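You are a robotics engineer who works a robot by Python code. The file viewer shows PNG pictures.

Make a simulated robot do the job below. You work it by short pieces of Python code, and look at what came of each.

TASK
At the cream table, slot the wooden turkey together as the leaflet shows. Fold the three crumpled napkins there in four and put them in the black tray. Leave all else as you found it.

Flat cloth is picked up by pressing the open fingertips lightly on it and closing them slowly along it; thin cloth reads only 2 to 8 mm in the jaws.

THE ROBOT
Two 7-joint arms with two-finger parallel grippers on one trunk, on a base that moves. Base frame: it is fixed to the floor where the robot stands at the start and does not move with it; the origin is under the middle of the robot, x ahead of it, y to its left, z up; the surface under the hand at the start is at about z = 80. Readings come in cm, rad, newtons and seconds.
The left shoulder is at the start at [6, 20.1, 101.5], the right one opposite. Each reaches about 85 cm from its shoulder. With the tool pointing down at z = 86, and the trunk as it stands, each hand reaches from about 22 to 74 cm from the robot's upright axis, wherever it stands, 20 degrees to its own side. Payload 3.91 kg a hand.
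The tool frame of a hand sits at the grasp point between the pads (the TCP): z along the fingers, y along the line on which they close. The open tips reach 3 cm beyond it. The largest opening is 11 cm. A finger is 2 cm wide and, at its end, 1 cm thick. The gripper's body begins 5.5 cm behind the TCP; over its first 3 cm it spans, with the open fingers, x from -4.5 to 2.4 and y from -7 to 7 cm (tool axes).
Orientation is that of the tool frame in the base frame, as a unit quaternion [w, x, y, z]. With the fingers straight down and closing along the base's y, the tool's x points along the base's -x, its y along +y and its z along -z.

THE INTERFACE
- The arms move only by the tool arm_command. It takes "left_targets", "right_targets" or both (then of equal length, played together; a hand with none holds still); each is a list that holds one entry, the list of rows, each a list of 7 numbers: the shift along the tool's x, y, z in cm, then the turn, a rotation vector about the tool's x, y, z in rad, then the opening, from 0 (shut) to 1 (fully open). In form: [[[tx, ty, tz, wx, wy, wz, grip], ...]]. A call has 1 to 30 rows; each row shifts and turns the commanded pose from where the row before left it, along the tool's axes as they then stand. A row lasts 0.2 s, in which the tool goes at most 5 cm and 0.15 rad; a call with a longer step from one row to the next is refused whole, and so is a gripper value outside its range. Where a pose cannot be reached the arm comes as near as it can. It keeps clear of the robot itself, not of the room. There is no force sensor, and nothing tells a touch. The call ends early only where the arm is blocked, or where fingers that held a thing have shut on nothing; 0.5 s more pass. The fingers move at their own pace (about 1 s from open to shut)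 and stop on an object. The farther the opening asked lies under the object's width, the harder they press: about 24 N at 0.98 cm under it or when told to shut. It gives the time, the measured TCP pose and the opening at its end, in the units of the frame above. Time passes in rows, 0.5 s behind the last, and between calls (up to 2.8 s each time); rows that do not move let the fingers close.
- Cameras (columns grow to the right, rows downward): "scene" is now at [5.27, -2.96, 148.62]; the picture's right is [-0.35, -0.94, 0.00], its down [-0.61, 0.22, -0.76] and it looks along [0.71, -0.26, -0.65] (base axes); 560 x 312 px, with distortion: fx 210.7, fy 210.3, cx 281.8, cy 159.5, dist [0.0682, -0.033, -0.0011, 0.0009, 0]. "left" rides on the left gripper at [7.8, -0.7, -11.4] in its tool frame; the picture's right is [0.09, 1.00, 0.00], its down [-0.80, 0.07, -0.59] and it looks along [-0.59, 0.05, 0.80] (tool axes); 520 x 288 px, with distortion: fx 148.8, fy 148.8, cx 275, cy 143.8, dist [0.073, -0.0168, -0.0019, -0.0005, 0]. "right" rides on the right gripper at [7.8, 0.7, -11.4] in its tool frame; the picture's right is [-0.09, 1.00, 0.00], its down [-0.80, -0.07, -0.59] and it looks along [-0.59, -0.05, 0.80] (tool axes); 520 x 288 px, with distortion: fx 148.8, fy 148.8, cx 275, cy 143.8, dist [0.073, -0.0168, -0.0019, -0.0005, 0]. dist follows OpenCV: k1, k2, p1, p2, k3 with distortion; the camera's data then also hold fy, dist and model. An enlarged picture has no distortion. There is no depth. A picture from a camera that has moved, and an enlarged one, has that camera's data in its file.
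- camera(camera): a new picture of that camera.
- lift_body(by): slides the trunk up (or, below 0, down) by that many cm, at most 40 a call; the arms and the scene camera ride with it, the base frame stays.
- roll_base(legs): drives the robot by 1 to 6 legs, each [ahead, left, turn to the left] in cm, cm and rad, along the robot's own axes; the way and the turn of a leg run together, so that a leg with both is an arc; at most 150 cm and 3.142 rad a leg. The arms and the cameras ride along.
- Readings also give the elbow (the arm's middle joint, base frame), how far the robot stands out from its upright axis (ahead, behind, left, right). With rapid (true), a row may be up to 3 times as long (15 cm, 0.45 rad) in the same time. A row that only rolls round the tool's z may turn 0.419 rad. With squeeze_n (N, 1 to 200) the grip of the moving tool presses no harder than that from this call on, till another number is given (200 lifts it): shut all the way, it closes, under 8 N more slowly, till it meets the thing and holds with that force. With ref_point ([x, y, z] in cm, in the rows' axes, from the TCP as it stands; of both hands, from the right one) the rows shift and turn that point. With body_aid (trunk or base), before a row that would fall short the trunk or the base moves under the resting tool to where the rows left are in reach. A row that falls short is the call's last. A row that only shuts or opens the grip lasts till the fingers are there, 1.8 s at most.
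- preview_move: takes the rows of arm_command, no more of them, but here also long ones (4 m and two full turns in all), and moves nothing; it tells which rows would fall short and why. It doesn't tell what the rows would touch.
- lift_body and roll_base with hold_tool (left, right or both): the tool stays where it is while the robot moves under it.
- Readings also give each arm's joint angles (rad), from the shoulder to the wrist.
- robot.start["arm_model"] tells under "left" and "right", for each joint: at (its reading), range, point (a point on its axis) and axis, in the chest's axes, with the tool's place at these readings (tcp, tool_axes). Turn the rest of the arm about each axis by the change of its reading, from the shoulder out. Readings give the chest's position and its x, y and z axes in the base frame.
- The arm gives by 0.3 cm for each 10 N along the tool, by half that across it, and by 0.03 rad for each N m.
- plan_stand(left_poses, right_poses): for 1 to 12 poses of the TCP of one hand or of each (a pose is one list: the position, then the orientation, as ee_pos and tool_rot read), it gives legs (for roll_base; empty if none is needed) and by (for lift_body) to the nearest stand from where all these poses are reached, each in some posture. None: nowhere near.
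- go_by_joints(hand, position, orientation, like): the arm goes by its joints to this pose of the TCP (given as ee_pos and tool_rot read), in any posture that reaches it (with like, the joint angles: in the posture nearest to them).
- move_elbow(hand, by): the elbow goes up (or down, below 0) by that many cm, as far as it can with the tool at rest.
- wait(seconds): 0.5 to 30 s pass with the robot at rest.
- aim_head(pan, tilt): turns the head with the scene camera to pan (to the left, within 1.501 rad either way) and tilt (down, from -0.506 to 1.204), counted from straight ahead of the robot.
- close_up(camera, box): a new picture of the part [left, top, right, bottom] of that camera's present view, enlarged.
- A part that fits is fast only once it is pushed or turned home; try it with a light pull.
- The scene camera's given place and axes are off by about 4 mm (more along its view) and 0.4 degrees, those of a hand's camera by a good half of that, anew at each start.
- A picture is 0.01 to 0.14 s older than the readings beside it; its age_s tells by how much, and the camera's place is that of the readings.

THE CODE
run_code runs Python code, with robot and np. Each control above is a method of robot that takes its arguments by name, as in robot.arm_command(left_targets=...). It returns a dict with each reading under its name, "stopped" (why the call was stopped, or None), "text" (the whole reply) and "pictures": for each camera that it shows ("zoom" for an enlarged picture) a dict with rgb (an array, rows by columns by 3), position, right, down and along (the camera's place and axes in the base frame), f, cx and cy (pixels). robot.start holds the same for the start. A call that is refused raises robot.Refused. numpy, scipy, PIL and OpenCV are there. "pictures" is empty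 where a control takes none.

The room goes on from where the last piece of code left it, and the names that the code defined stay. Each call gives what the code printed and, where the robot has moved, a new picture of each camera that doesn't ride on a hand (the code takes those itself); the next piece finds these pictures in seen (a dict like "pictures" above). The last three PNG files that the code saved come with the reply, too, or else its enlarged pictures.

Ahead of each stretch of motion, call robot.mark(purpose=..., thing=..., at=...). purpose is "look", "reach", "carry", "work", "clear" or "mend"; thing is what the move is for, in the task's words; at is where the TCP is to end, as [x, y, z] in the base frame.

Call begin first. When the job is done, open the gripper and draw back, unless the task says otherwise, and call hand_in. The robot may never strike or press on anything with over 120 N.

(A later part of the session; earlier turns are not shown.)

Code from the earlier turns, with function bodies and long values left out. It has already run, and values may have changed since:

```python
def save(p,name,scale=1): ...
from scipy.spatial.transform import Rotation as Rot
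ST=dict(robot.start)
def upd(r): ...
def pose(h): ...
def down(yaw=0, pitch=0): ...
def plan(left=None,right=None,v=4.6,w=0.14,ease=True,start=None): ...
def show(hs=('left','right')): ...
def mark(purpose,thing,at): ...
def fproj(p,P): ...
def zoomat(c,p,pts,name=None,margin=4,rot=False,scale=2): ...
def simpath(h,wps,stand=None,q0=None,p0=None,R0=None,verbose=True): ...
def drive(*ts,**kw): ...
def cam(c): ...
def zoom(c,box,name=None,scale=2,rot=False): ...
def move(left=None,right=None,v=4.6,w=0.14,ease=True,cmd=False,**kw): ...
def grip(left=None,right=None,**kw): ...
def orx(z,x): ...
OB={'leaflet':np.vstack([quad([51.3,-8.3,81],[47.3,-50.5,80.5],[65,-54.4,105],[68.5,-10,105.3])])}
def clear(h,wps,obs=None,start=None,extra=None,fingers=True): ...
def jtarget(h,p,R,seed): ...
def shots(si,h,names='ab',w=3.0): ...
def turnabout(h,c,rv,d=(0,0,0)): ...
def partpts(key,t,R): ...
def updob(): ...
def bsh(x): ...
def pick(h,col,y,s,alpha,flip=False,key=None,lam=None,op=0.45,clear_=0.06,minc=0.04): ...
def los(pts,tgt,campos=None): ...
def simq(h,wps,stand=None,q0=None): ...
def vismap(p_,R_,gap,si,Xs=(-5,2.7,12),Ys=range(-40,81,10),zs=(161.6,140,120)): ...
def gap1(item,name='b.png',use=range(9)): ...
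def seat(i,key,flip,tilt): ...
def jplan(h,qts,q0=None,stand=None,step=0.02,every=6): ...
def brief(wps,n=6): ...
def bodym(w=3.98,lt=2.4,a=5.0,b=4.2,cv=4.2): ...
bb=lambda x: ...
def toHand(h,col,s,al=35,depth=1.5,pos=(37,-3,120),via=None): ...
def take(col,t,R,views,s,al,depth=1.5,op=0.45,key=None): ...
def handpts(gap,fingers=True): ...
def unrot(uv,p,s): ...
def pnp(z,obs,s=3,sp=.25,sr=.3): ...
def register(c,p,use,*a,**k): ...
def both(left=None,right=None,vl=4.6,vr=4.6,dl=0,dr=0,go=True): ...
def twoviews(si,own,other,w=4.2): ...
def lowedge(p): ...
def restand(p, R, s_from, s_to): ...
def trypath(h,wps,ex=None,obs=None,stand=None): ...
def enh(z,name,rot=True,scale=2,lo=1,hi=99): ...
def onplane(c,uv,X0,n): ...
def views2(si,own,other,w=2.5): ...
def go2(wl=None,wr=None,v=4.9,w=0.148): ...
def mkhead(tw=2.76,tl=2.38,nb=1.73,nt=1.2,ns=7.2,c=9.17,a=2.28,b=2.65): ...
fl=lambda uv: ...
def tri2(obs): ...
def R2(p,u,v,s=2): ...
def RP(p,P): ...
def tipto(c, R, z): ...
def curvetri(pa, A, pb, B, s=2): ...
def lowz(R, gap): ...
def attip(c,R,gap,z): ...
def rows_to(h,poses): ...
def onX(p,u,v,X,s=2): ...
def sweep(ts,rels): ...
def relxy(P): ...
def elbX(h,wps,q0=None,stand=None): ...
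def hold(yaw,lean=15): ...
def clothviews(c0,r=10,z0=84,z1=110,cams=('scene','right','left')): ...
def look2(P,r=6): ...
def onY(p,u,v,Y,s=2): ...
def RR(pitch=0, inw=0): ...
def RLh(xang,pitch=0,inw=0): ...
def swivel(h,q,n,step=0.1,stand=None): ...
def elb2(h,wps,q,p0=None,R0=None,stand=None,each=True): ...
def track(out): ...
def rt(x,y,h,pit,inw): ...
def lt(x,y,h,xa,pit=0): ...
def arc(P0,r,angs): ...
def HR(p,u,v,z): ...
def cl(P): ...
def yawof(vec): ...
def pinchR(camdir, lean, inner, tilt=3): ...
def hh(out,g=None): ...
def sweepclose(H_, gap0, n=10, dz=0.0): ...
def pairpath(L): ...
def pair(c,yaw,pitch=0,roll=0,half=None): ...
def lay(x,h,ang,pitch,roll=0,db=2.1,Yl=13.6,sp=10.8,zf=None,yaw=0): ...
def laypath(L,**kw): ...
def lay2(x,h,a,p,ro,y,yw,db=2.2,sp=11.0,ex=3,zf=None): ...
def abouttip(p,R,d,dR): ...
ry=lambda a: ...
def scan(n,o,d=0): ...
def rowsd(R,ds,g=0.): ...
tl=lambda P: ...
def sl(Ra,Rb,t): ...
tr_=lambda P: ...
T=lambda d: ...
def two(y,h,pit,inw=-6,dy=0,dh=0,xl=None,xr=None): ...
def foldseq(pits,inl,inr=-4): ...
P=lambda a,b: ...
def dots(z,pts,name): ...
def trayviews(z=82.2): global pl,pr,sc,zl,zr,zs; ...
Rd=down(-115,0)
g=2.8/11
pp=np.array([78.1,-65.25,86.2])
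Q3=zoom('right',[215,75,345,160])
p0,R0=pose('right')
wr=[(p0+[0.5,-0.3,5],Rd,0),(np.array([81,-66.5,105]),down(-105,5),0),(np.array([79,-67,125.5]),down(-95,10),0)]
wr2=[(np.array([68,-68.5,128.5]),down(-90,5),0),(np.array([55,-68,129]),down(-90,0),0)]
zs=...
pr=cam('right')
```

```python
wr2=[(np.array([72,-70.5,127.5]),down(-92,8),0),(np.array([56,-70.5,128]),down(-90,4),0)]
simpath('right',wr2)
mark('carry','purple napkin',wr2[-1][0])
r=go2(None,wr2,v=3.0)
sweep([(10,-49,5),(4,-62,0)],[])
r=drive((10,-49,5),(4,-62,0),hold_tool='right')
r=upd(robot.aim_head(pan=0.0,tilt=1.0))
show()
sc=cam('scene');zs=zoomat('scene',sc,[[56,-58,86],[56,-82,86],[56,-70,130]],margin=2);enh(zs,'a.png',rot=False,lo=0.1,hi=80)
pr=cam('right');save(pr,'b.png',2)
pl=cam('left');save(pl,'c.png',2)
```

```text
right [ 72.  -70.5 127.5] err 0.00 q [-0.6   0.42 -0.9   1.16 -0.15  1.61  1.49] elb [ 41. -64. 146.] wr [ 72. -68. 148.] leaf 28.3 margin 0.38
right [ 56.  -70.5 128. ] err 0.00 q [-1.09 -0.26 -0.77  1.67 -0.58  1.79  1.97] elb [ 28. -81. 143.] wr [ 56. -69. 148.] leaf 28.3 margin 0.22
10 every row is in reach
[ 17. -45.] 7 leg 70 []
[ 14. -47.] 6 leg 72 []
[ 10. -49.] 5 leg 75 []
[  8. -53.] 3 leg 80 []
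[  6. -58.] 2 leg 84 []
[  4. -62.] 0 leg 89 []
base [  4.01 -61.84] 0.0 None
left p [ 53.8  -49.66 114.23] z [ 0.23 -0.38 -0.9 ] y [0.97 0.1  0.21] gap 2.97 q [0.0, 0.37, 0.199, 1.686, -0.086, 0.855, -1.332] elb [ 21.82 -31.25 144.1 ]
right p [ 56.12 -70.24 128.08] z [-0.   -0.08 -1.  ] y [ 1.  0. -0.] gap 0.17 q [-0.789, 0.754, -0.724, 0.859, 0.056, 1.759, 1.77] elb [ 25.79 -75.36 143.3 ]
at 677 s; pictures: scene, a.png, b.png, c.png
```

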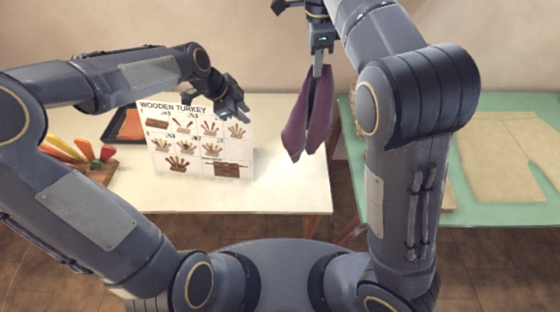

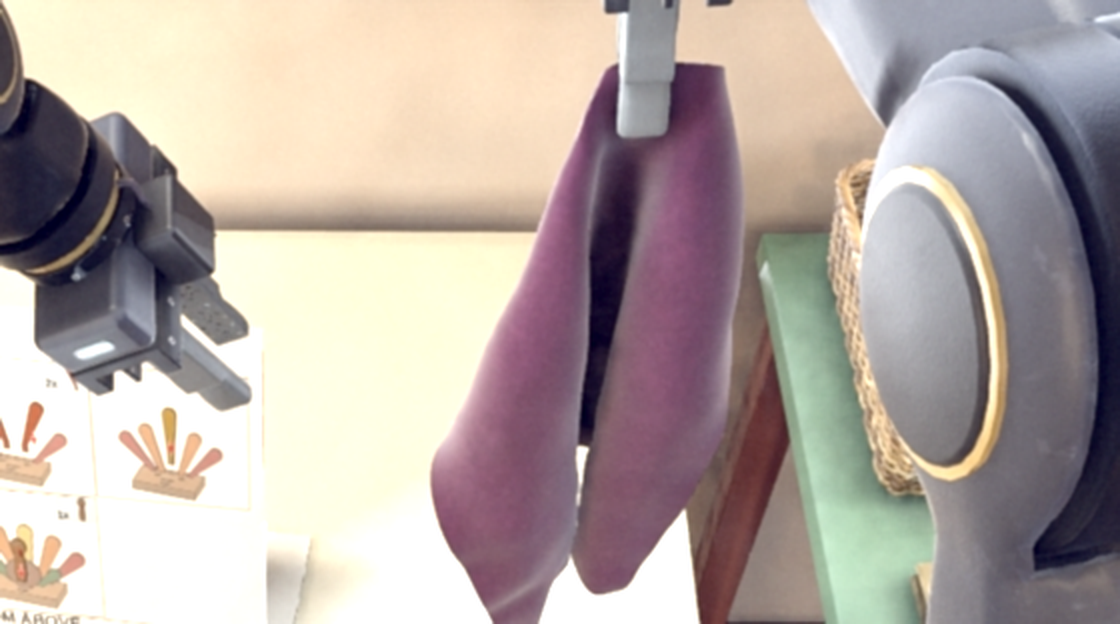

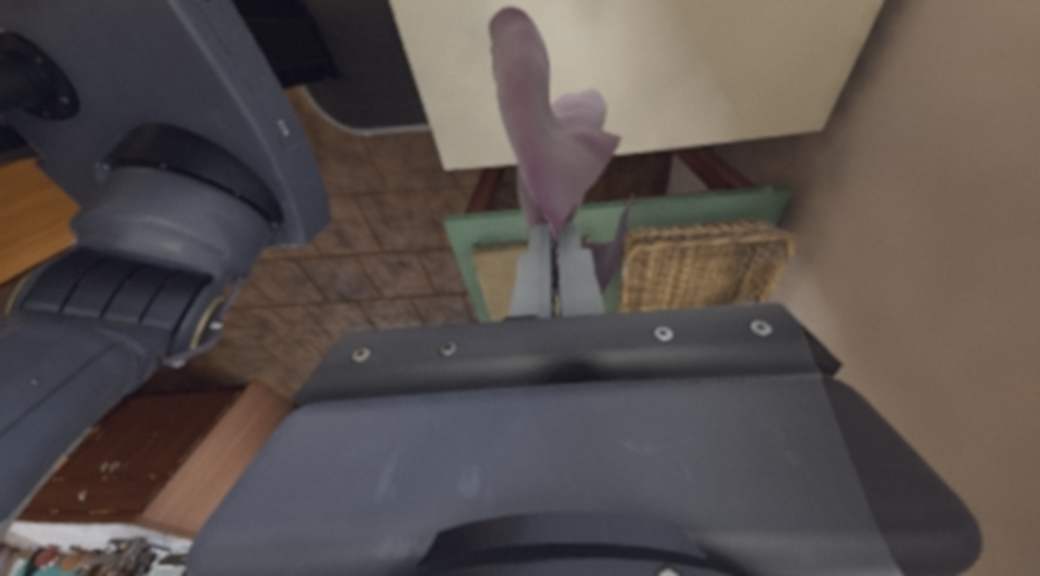

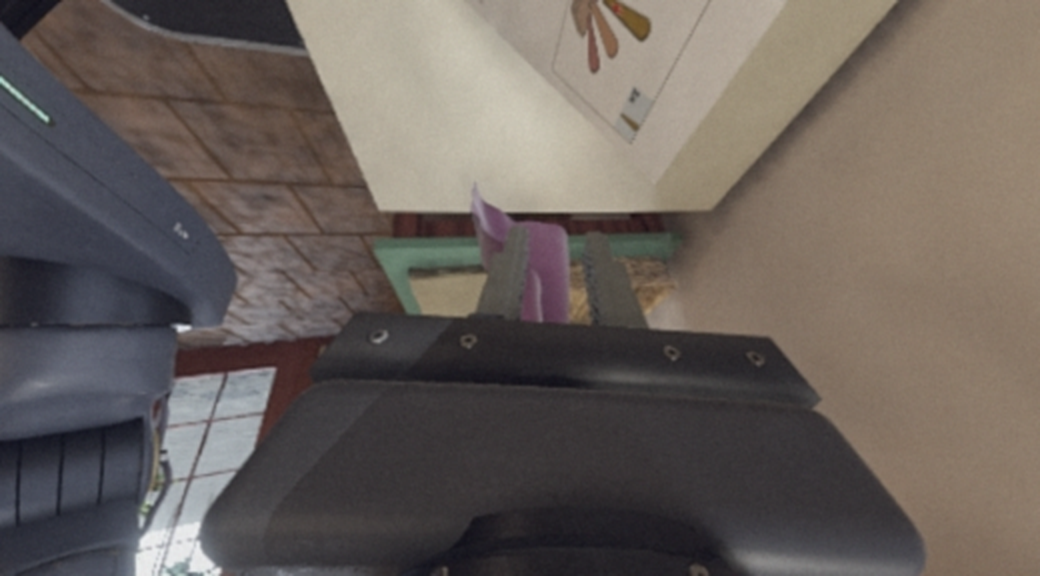

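```python
Rh=orx([.35,-.94,0],[0,0,1]);pw=np.array([46,-49,118.])
qt,e=jtarget('left',pw,Rh,np.array([-0.1,0.5,-0.3,2.0,1.5,1.3,0.5]));print(qt,e)
wl,qe=jplan('left',qt,every=14);wl=[(p,R,2.6/11) for p,R in wl]
for w in wl: print(w[0].round(0),w[1].apply([0,0,1]).round(2),w[1].apply([1,0,0]).round(2))
q=trypath('left',wl);clear('left',wl,obs={'leaflet':OB['leaflet']})
wr=[(np.array([53,-69,128.5]),down(-45),0),(np.array([51,-67,129]),down(0),0)]
simpath('right',wr)
out=plan(wl,wr,w=0.148);hh(out);print(len(out['left']))
print(robot.preview_move(left_targets=[out['left'][:30]],right_targets=[out['right'][:30]])['text'])
```

```text
[ 0.01  0.36 -0.38  2.14  1.46  1.41  0.55] 1.1374233532693354e-14
[ 51. -50. 113.] [ 0.11 -0.46 -0.88] [-0.35  0.81 -0.47]
[ 48. -50. 112.] [ 0.01 -0.55 -0.84] [-0.66  0.62 -0.42]
[ 46. -51. 111.] [-0.06 -0.65 -0.76] [-0.88  0.39 -0.26]
[ 44. -51. 112.] [-0.1  -0.75 -0.66] [-0.99  0.14 -0.01]
[ 43. -52. 112.] [-0.1  -0.84 -0.54] [-0.96 -0.06  0.28]
[ 43. -52. 114.] [-0.05 -0.91 -0.4 ] [-0.8  -0.2   0.56]
[ 43. -52. 115.] [ 0.03 -0.96 -0.27] [-0.56 -0.24  0.8 ]
[ 44. -51. 116.] [ 0.16 -0.98 -0.13] [-0.26 -0.17  0.95]
[ 46. -49. 117.] [ 0.33 -0.94 -0.01] [ 0.01 -0.01  1.  ]
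[ 46. -49. 117.] [ 0.33 -0.94 -0.01] [ 0.01 -0.01  1.  ]
q [ 0.3   0.36 -0.03  2.14  1.39  1.3   0.57] elb [ 21. -28. 143.] rows 27
{'leaflet': (np.float64(10.9), array([ 53.5, -49.6, 114. ]), array([1. , 2.5, 3. ]))}
right [ 53.  -69.  128.5] err 0.00 q [-0.8   0.61 -0.56  1.03 -0.03  1.69  1.1 ] elb [ 23. -78. 145.] wr [ 53. -69. 149.] leaf 29.8 margin 0.27
right [ 51. -67. 129.] err 0.00 q [-0.78  0.56 -0.39  1.08 -0.11  1.69  0.43] elb [ 23. -80. 146.] wr [ 51. -67. 150.] leaf 30.6 margin 0.32
hand to hand (np.float64(14.9), 0)
25
every row is in reach
at 677 s; pictures: scene
```

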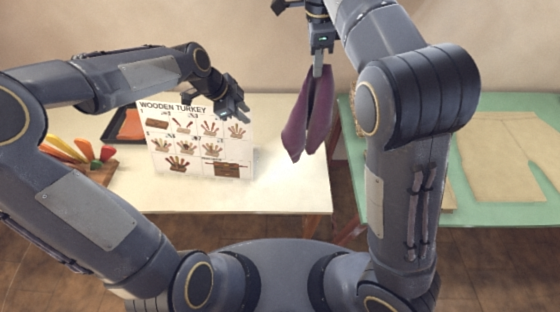

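```python
mark('reach','corner of the purple napkin',wl[-1][0])
r=move(wl,wr,w=0.148)
show()
sc=cam('scene');zs=zoomat('scene',sc,[[48,-58,88],[52,-76,88],[51,-67,131]],margin=0);enh(zs,'a.png',rot=False,lo=0.1,hi=80)
pl=cam('left');save(pl,'b.png',2)
pr=cam('right');save(pr,'c.png',2)
```

```text
left p [ 45.74 -49.41 117.31] z [ 0.33 -0.95 -0.01] y [-0.95 -0.33  0.01] gap 2.66 q [0.318, 0.358, -0.019, 2.124, 1.377, 1.297, 0.578] elb [ 20.78 -27.68 143.  ]
right p [ 50.98 -67.08 128.89] z [ 0.  0. -1.] y [-0.  1.  0.] gap 0.17 q [-0.768, 0.571, -0.367, 1.058, -0.12, 1.695, 0.433] elb [ 22.69 -80.19 145.6 ]
at 685 s; pictures: scene, a.png, b.png, c.png
```

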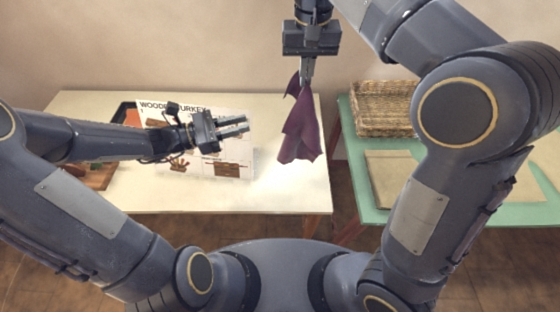

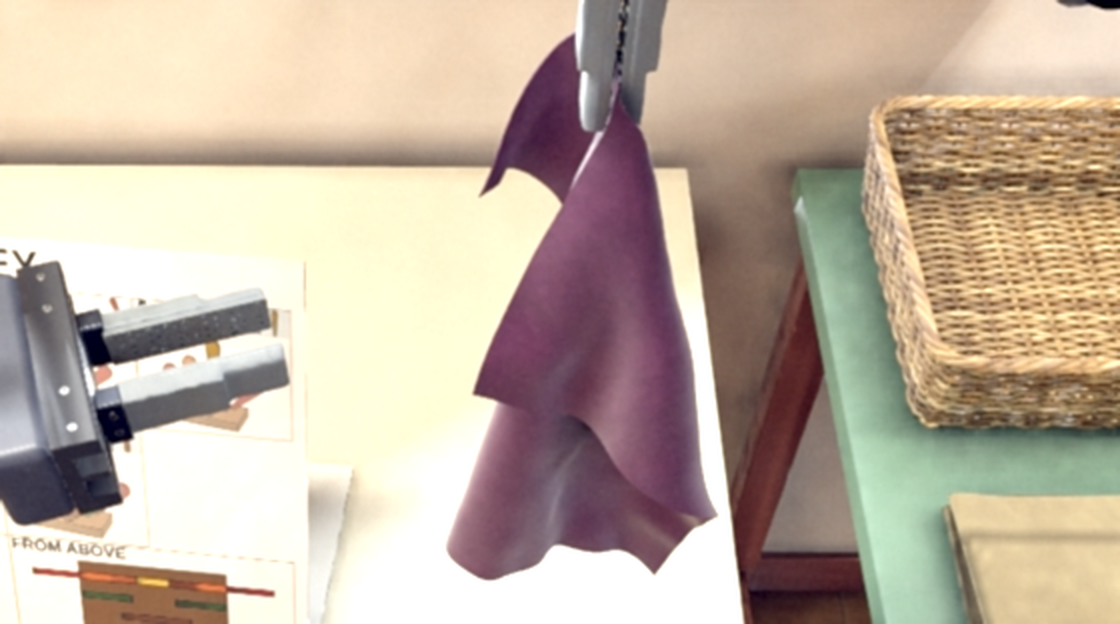

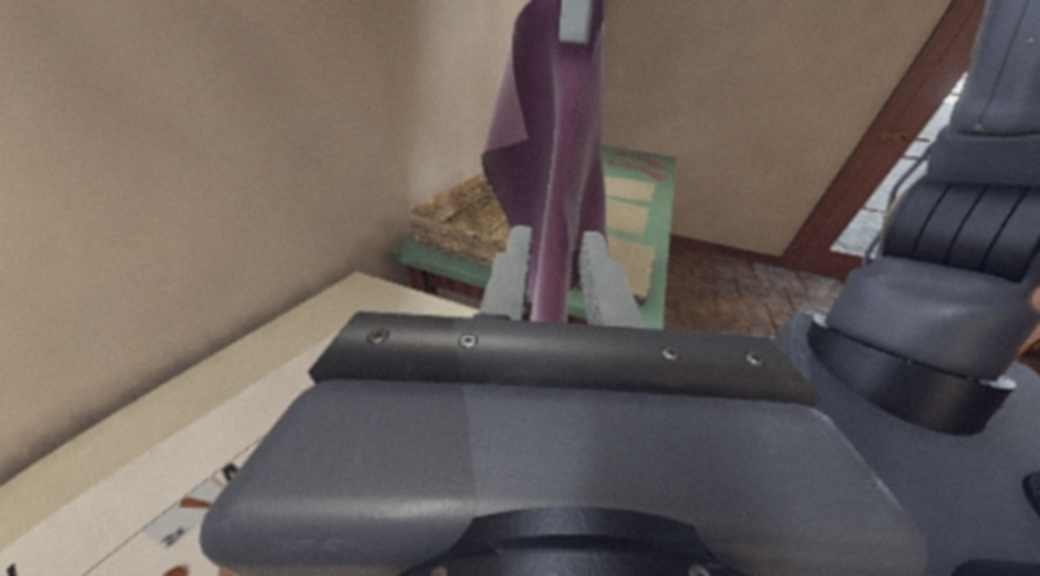

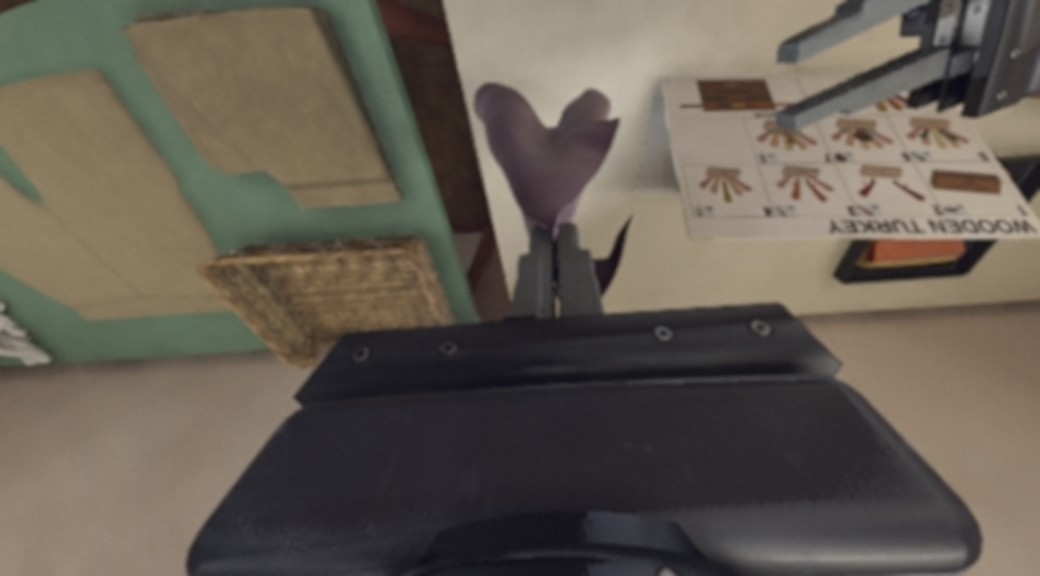

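```python
cA,e=tri2([R2(zs,475,393),R2(pr,620,118)]);print('near',cA,e,fproj(pl,cA[None])*2)
cB,e=tri2([R2(zs,480,196),R2(pr,632,215),R2(pl,527,138)]);print('far',cB,e)
zl=zoom('left',[215,0,345,165]);enh(zl,'b.png',rot=False,lo=0.1,hi=85)
zr=zoom('right',[225,30,345,130]);enh(zr,'c.png',rot=False,lo=0.1,hi=85)
```

```text
near [ 47.67 -61.3  111.8 ] [0.17, 0.17] [[571.84 252.6 ]]
far [ 52.49 -61.6  120.13] [0.25, 0.32, 0.11]
at 685 s; pictures: b.png, c.png
```

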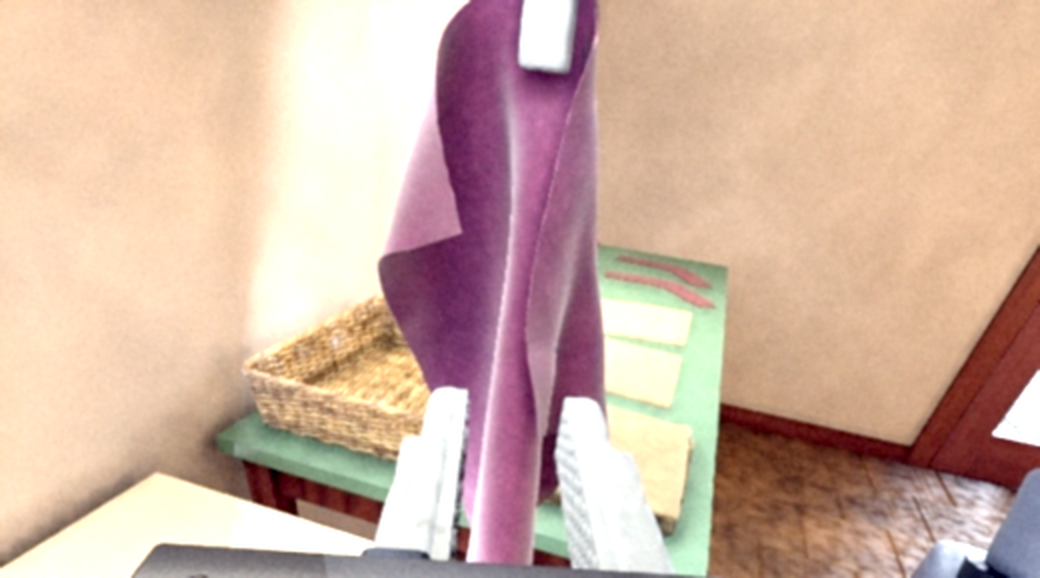

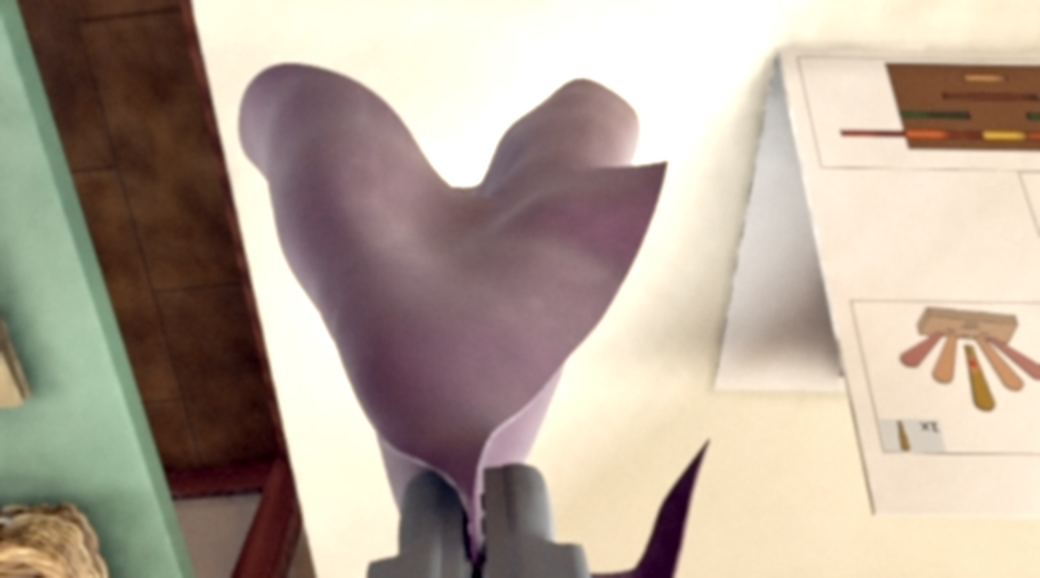

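```python
print(tri2([R2(zs,475,393),R2(zr,666,162),R2(zl,541,437)]))
hA=curvetri(zr,[(666,162),(650,220),(625,280),(598,325),(565,365),(520,412)],zs,[(475,393),(497,335),(520,290),(543,245),(565,205),(598,135),(612,100)])
hB=curvetri(zr,[(666,162),(630,167),(590,169)],zs,[(475,393),(500,402),(530,410),(560,418),(590,428)])
hA2=curvetri(zl,[(540,437),(530,380),(526,320),(535,240),(553,165)],zs,[(475,393),(497,335),(520,290),(543,245),(565,205),(598,135),(612,100)])
```

```text
(array([ 47.71, -61.3 , 111.74]), [0.16, 0.17, 0.02])
(666, 162) [ 46.41 -63.05 120.13] [0.0, 0.0] [518. 293.]
(650, 220) [ 47.7  -63.08 118.73] [0.0, 0.0] [518. 295.]
(625, 280) [ 48.71 -63.7  119.42] [0.0, 0.0] [532. 267.]
(598, 325) [ 48.98 -64.55 121.55] [0.0, 0.0] [553. 228.]
(565, 365) [ 48.53 -65.53 125.05] [0.0, 0.0] [581. 171.]
(520, 412) [ 47.71 -66.42 129.1 ] [0.04, 0.04] [612. 100.]
(666, 162) [ 47.65 -61.45 111.73] [0.01, 0.01] [481. 395.]
(630, 167) [ 47.78 -62.35 111.09] [0.01, 0.01] [499. 402.]
(590, 169) [ 47.79 -63.44 110.61] [0.0, 0.0] [520. 407.]
(540, 437) [ 47.74 -61.15 111.81] [0.01, 0.01] [475. 393.]
(530, 380) [ 48.85 -62.05 114.18] [0.0, 0.0] [494. 344.]
(526, 320) [ 49.68 -63.11 116.56] [0.02, 0.02] [516. 297.]
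(535, 240) [ 50.05 -64.34 119.77] [0.0, 0.0] [545. 241.]
(553, 165) [ 49.91 -65.29 122.64] [0.01, 0.01] [570. 194.]
at 685 s; pictures: none, as the robot has not moved
```

```python
Rh=orx([0.14,-0.91,-0.39],[0.30,-0.33,0.89]);g=2.1/11
pg=np.array([48.3,-61.7,113.2])
wl=[(pg-Rh.apply([0,0,6.5]),Rh,g),(pg-Rh.apply([0,0,3]),Rh,g),(pg,Rh,g)]
simpath('left',wl);out=plan(wl,None,v=1.8);out['right']=[[0.]*6+[0.]]*len(out['left']);hh(out)
mark('reach','corner of the purple napkin',pg)
r=go2(wl,None,v=1.6,w=0.12)
show(['left'])
pl=cam('left');zl=zoom('left',[225,70,335,160]);enh(zl,'b.png',rot=False,lo=0.1,hi=85)
sc=cam('scene');zs=zoomat('scene',sc,[[48,-58,108],[49,-66,118]],margin=0);enh(zs,'a.png',rot=False,lo=0.1,hi=80)
pr=cam('right');zr=zoom('right',[250,20,370,110]);enh(zr,'c.png',rot=False,lo=0.1,hi=85)
```

```text
left [ 47.4 -55.8 115.7] err 0.00 q [ 0.03  0.36 -0.    1.97  1.05  0.99  1.21] elb [ 22. -30. 144.] wr [ 45. -37. 124.] leaf 21.0 margin 0.55
left [ 47.9 -59.  114.4] err 0.00 q [-0.01  0.42  0.04  1.98  1.12  0.9   1.17] elb [ 24. -31. 144.] wr [ 45. -40. 122.] leaf 20.4 margin 0.67
left [ 48.3 -61.7 113.2] err 0.00 q [-0.04  0.49  0.07  1.97  1.18  0.82  1.13] elb [ 26. -32. 143.] wr [ 45. -43. 121.] leaf 20.3 margin 0.68
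hand to hand (np.float64(9.3), 8)
10 every row is in reach
left p [ 48.41 -61.83 113.18] z [ 0.14 -0.91 -0.39] y [-0.94 -0.25  0.23] gap 2.06 q [-0.044, 0.487, 0.065, 1.958, 1.178, 0.829, 1.14] elb [ 25.36 -32.51 142.8 ]
at 688 s; pictures: scene, b.png, a.png, c.png
```

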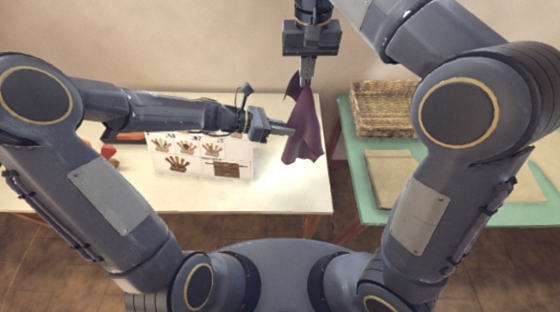

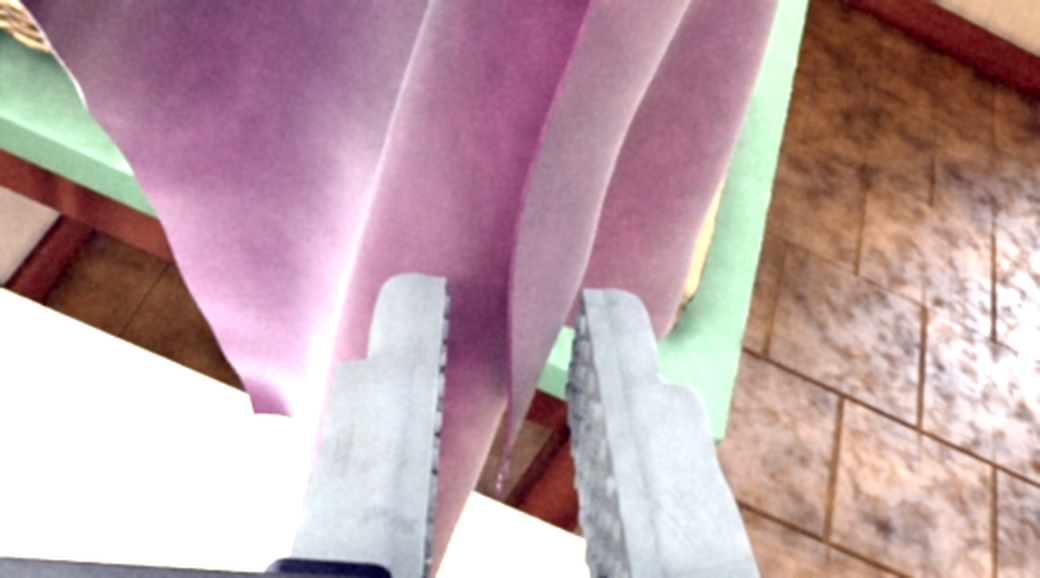

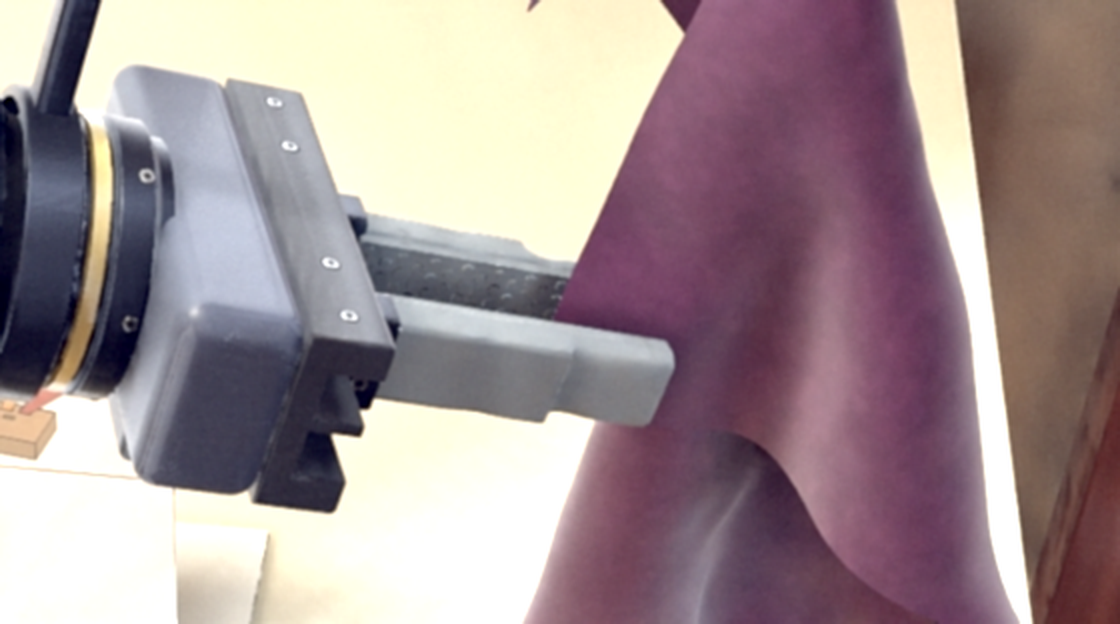

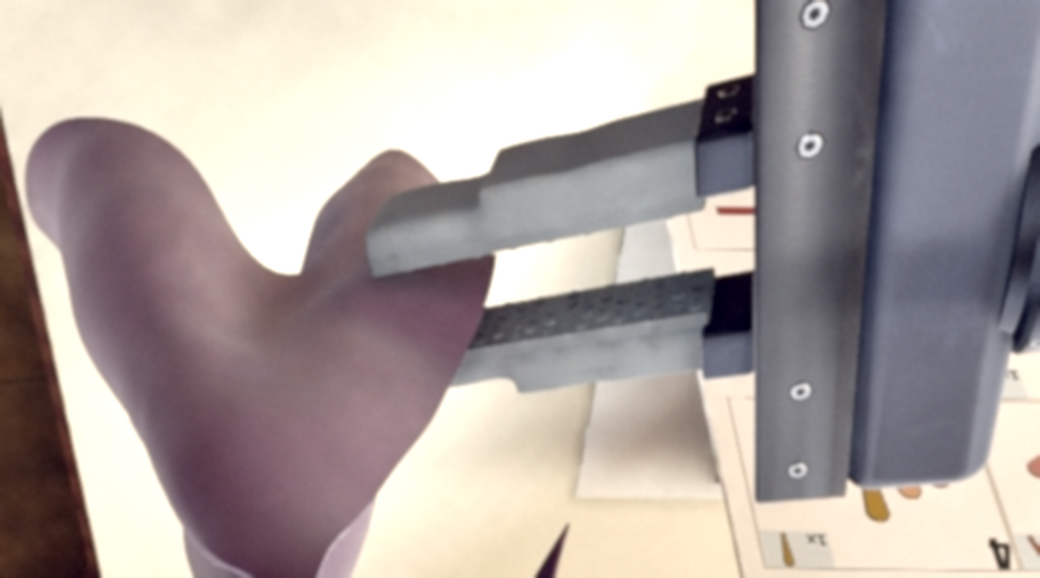

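```python
r=grip(0,None)
pL,RL_=pose('left');pR,RR_=pose('right')
RL2=Rot.from_euler('x',15,degrees=True)*down(90);RhR=orx([0.15,0.98,-0.1],[0,0.1,1])
Ls=[(48,-57.5,119),(49,-54,125),(50,-55,129.3)];Rs_=[(51,-69,124.5),(50.5,-67,119.5),(49.5,-56.5,115.5)]
wl=[];wr=[]
for i,(ta,tb_) in enumerate(((0.15,0.4),(0.5,0.8),(1,1))):
    Ra=sl(RL_,RL2,ta);Rb=sl(RR_,RhR,tb_)
    wl.append((np.array(Ls[i])-Ra.apply([0,0,1.5]),Ra,0));wr.append((np.array(Rs_[i])-Rb.apply([0,0,1.5]),Rb,0));print(np.linalg.norm(np.array(Ls[i])-Rs_[i]))
simpath('left',wl);simpath('right',wr);out=plan(wl,wr,v=3,w=0.14);hh(out);clear('left',wl,obs={'leaflet':OB['leaflet']})
print(len(out['left']),robot.preview_move(left_targets=[out['left']],right_targets=[out['right']])['text'])
```

```text
gaps 0.21 0.17
13.095800853708795
14.19506956657839
13.890284374338789
left [ 47.9 -56.3 119.9] err 0.00 q [-0.16  0.27 -0.06  1.83  0.74  1.    1.59] elb [ 19. -32. 146.] wr [ 46. -40. 132.] leaf 21.2 margin 0.75
left [ 49.  -53.3 126.3] err 0.00 q [-0.4   0.3  -0.1   1.43  0.13  1.37  2.03] elb [ 19. -34. 146.] wr [ 49. -44. 145.] leaf 24.0 margin 0.64
left [ 50.  -55.4 130.7] err 0.00 q [-0.71  0.59 -0.12  1.   -0.45  1.89  2.1 ] elb [ 24. -44. 145.] wr [ 50. -61. 151.] leaf 27.8 margin 0.12
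right [ 51.4 -69.8 125.7] err 0.00 q [-0.44  0.53 -0.37  1.19  0.45  1.68  0.71] elb [ 26. -85. 144.] wr [ 56. -81. 142.] leaf 29.6 margin 0.29
right [ 50.6 -68.4 120. ] err 0.00 q [-0.23  0.5  -0.35  1.66  1.04  1.42  0.78] elb [ 26. -89. 144.] wr [ 52. -88. 127.] leaf 25.4 margin 0.37
right [ 49.3 -58.  115.7] err 0.00 q [-0.28  0.62 -0.19  1.96  1.61  1.13  0.58] elb [ 29. -86. 142.] wr [ 46. -78. 118.] leaf 19.7 margin 0.70
hand to hand (np.float64(8.5), 8)
{'leaflet': (np.float64(14.9), array([ 48.3, -61.2, 113.9]), array([-2.4, -5.8, -5.5]))}
19 every row is in reach
at 690 s; pictures: scene
```

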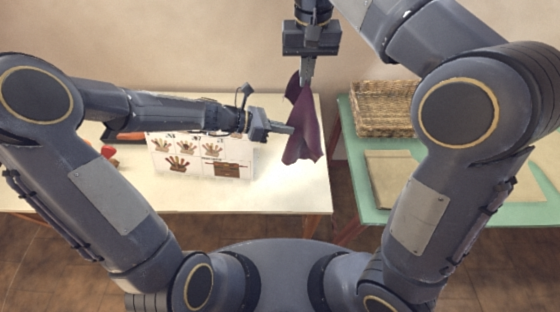

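```python
mark('work','hang the purple napkin from its corner',wl[-1][0])
r=move(wl,wr,v=3,w=0.14)
show()
sc=cam('scene');zs=zoomat('scene',sc,[[48,-46,86],[50,-66,86],[50,-55,130]],margin=0);enh(zs,'a.png',rot=False,lo=0.1,hi=80)
pr=cam('right');save(pr,'b.png',2)
pl=cam('left');save(pl,'c.png',2)
```

```text
left p [ 49.96 -55.41 130.71] z [ 0.    0.26 -0.96] y [-1. -0. -0.] gap 0.21 q [-0.721, 0.593, -0.15, 1.0, -0.445, 1.88, 2.086] elb [ 23.74 -44.08 145.1 ]
right p [ 49.3  -58.08 115.73] z [ 0.15  0.98 -0.1 ] y [ 0.99 -0.15  0.01] gap 0.17 q [-0.297, 0.623, -0.202, 1.937, 1.613, 1.14, 0.592] elb [ 28.34 -86.31 142.3 ]
at 697 s; pictures: scene, a.png, b.png, c.png
```

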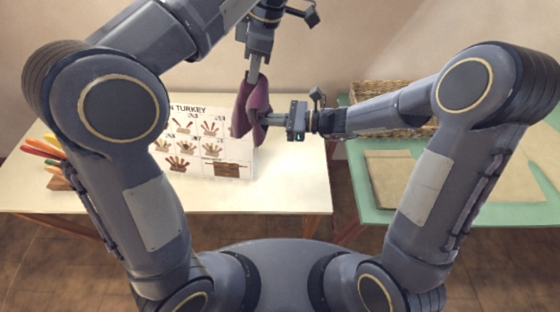

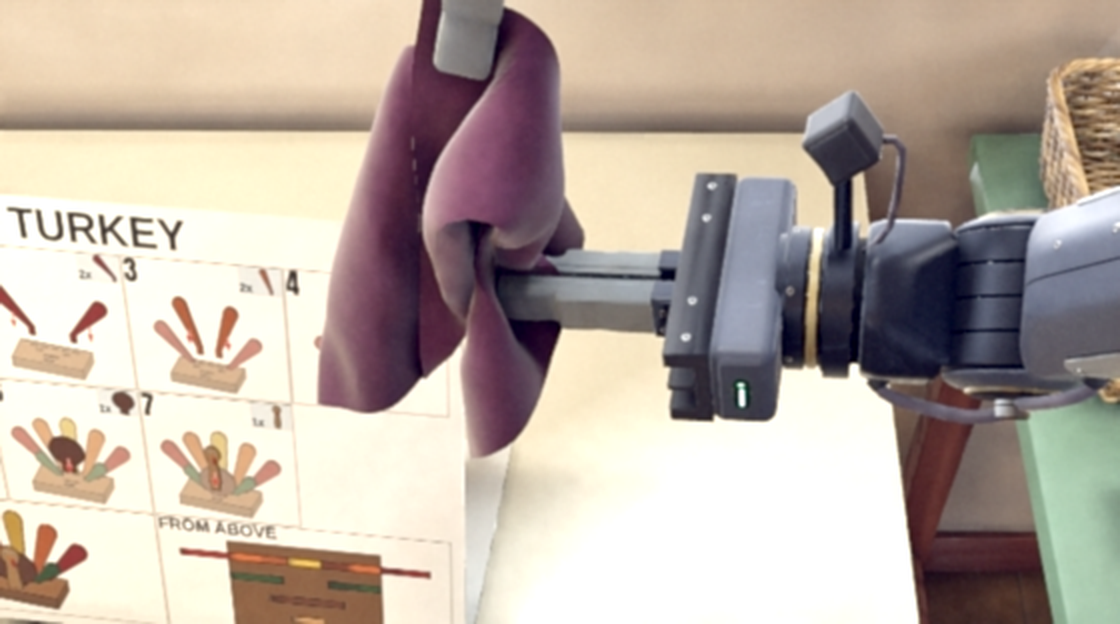

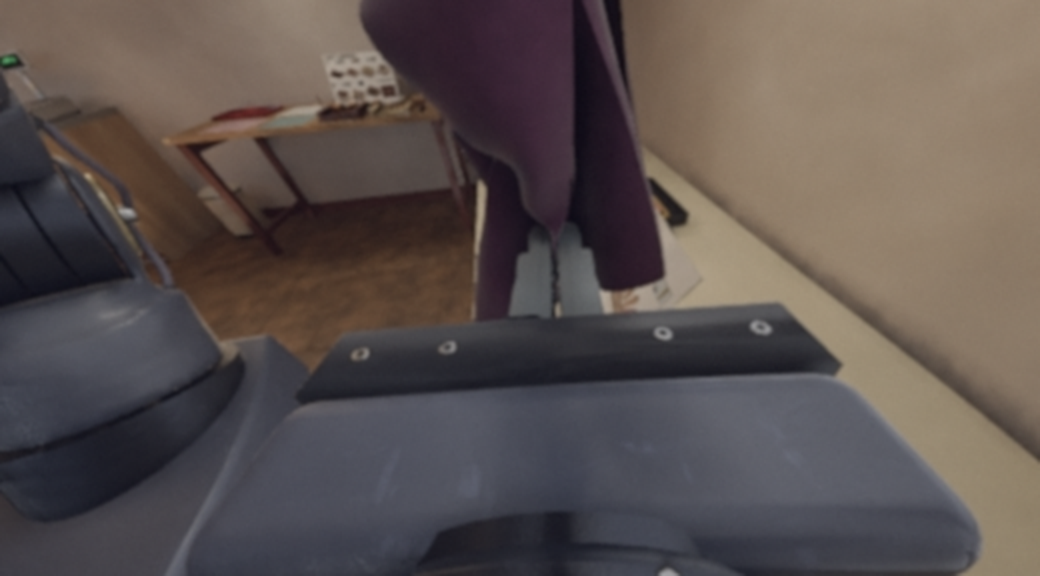

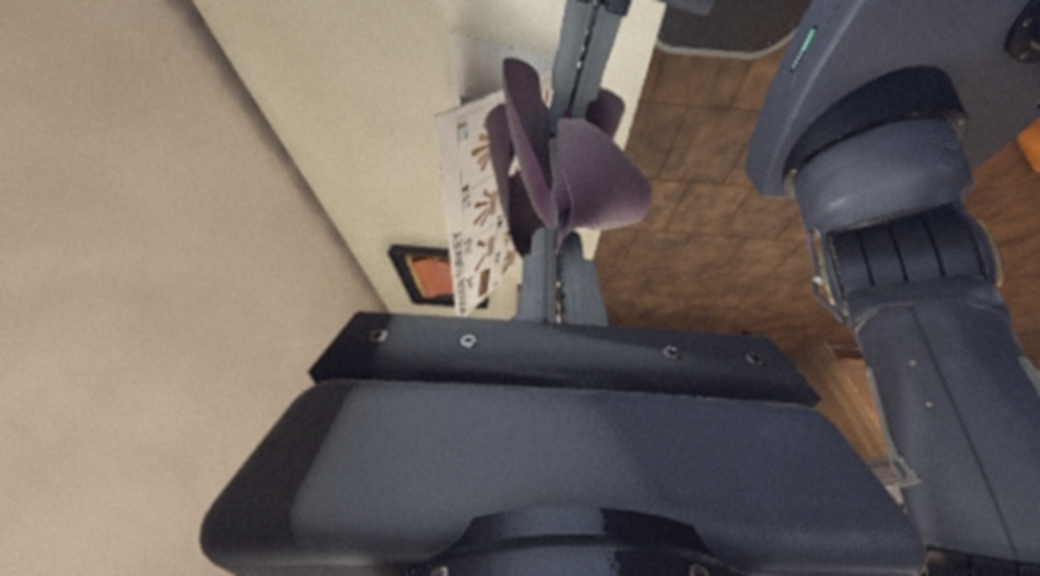

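```python
for uv in[(425,378),(370,410),(320,403),(480,457),(583,240),(425,215)]:
    print(uv,[onX(zs,*uv,X).round(0) for X in(46,50,54,58)])
zl=zoom('left',[225,15,345,135]);enh(zl,'b.png',rot=False,lo=0.1,hi=85)
zr=zoom('right',[160,0,380,165]);enh(zr,'c.png',rot=False,lo=0.1,hi=75)
zs2=zoomat('scene',sc,[[50,-50,110],[50,-60,130]],margin=0);enh(zs2,'a.png',rot=False,lo=0.1,hi=70)
```

```text
(425, 378) [array([ 46., -51., 113.]), array([ 50., -50., 108.]), array([ 54., -49., 103.]), array([ 58., -48.,  99.])]
(370, 410) [array([ 46., -48., 111.]), array([ 50., -47., 106.]), array([ 54., -45., 100.]), array([ 58., -44.,  95.])]
(320, 403) [array([ 46., -46., 111.]), array([ 50., -44., 106.]), array([ 54., -43., 101.]), array([ 58., -41.,  96.])]
(480, 457) [array([ 46., -53., 107.]), array([ 50., -52., 101.]), array([ 54., -51.,  96.]), array([ 58., -51.,  90.])]
(583, 240) [array([ 46., -59., 122.]), array([ 50., -59., 118.]), array([ 54., -58., 114.]), array([ 58., -58., 110.])]
(425, 215) [array([ 46., -53., 123.]), array([ 50., -52., 119.]), array([ 54., -51., 116.]), array([ 58., -50., 112.])]
at 697 s; pictures: b.png, c.png, a.png
```

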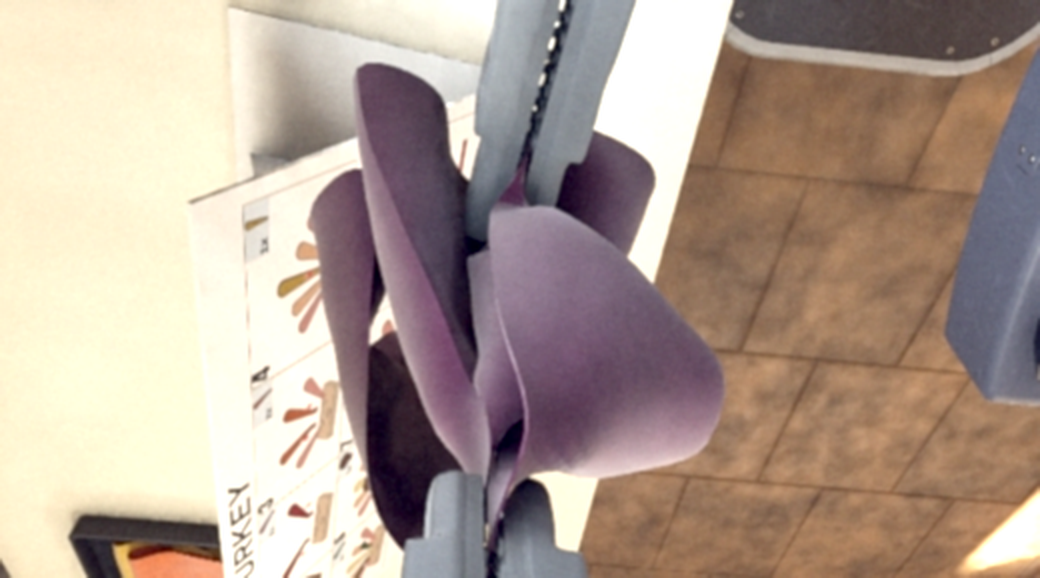

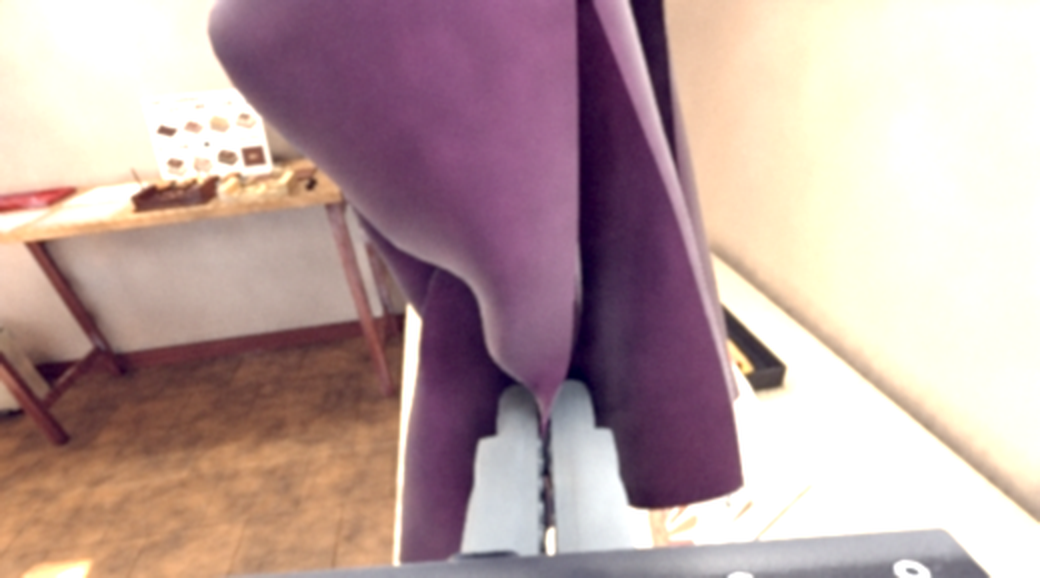

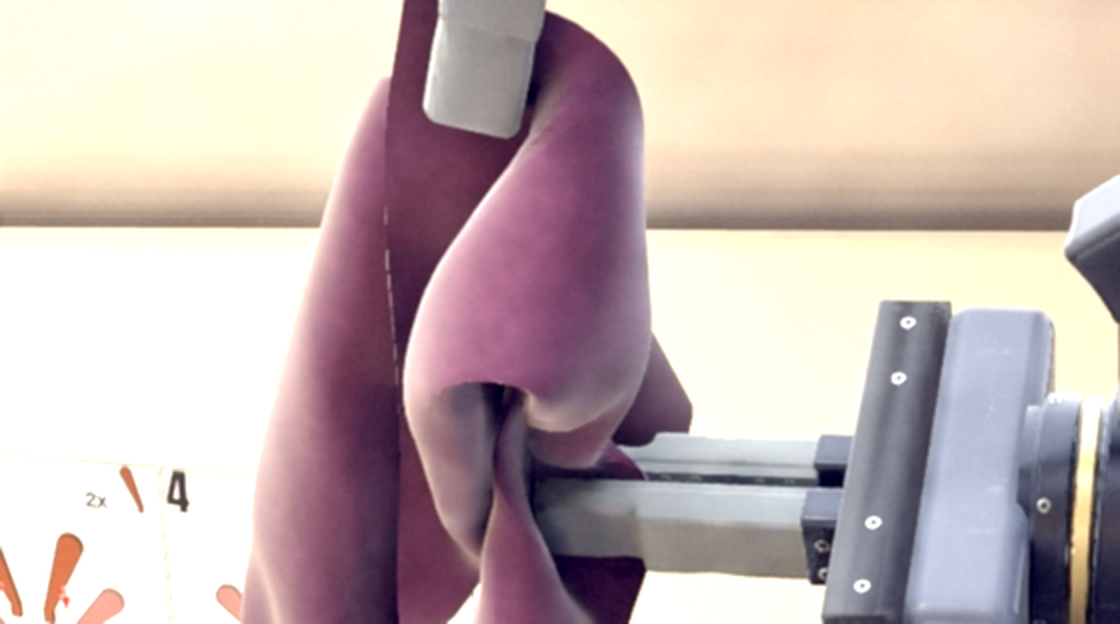

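```python
wr=[(np.array([49.3,-59.5,112.6]),RhR,0)]
mark('work','straighten the hem of the purple napkin',wr[-1][0])
r=go2(None,wr,v=1.2)
show()
sc=cam('scene');zs=zoomat('scene',sc,[[48,-46,86],[50,-66,86],[50,-55,130]],margin=0);enh(zs,'a.png',rot=False,lo=0.1,hi=80)
pr=cam('right');zr=zoom('right',[160,0,380,165]);enh(zr,'c.png',rot=False,lo=0.1,hi=75)
pl=cam('left');zl=zoom('left',[225,15,345,135]);enh(zl,'b.png',rot=False,lo=0.1,hi=85)
```

```text
5 every row is in reach
left p [ 49.95 -55.47 130.68] z [ 0.    0.26 -0.97] y [-1.  0. -0.] gap 0.21 q [-0.721, 0.593, -0.15, 1.0, -0.443, 1.88, 2.086] elb [ 23.78 -44.18 145.1 ]
right p [ 49.27 -59.49 112.65] z [ 0.15  0.98 -0.09] y [ 0.99 -0.15  0.01] gap 0.17 q [-0.237, 0.686, -0.208, 1.951, 1.611, 1.185, 0.501] elb [ 30.29 -86.58 140.8 ]
at 699 s; pictures: scene, a.png, c.png, b.png
```

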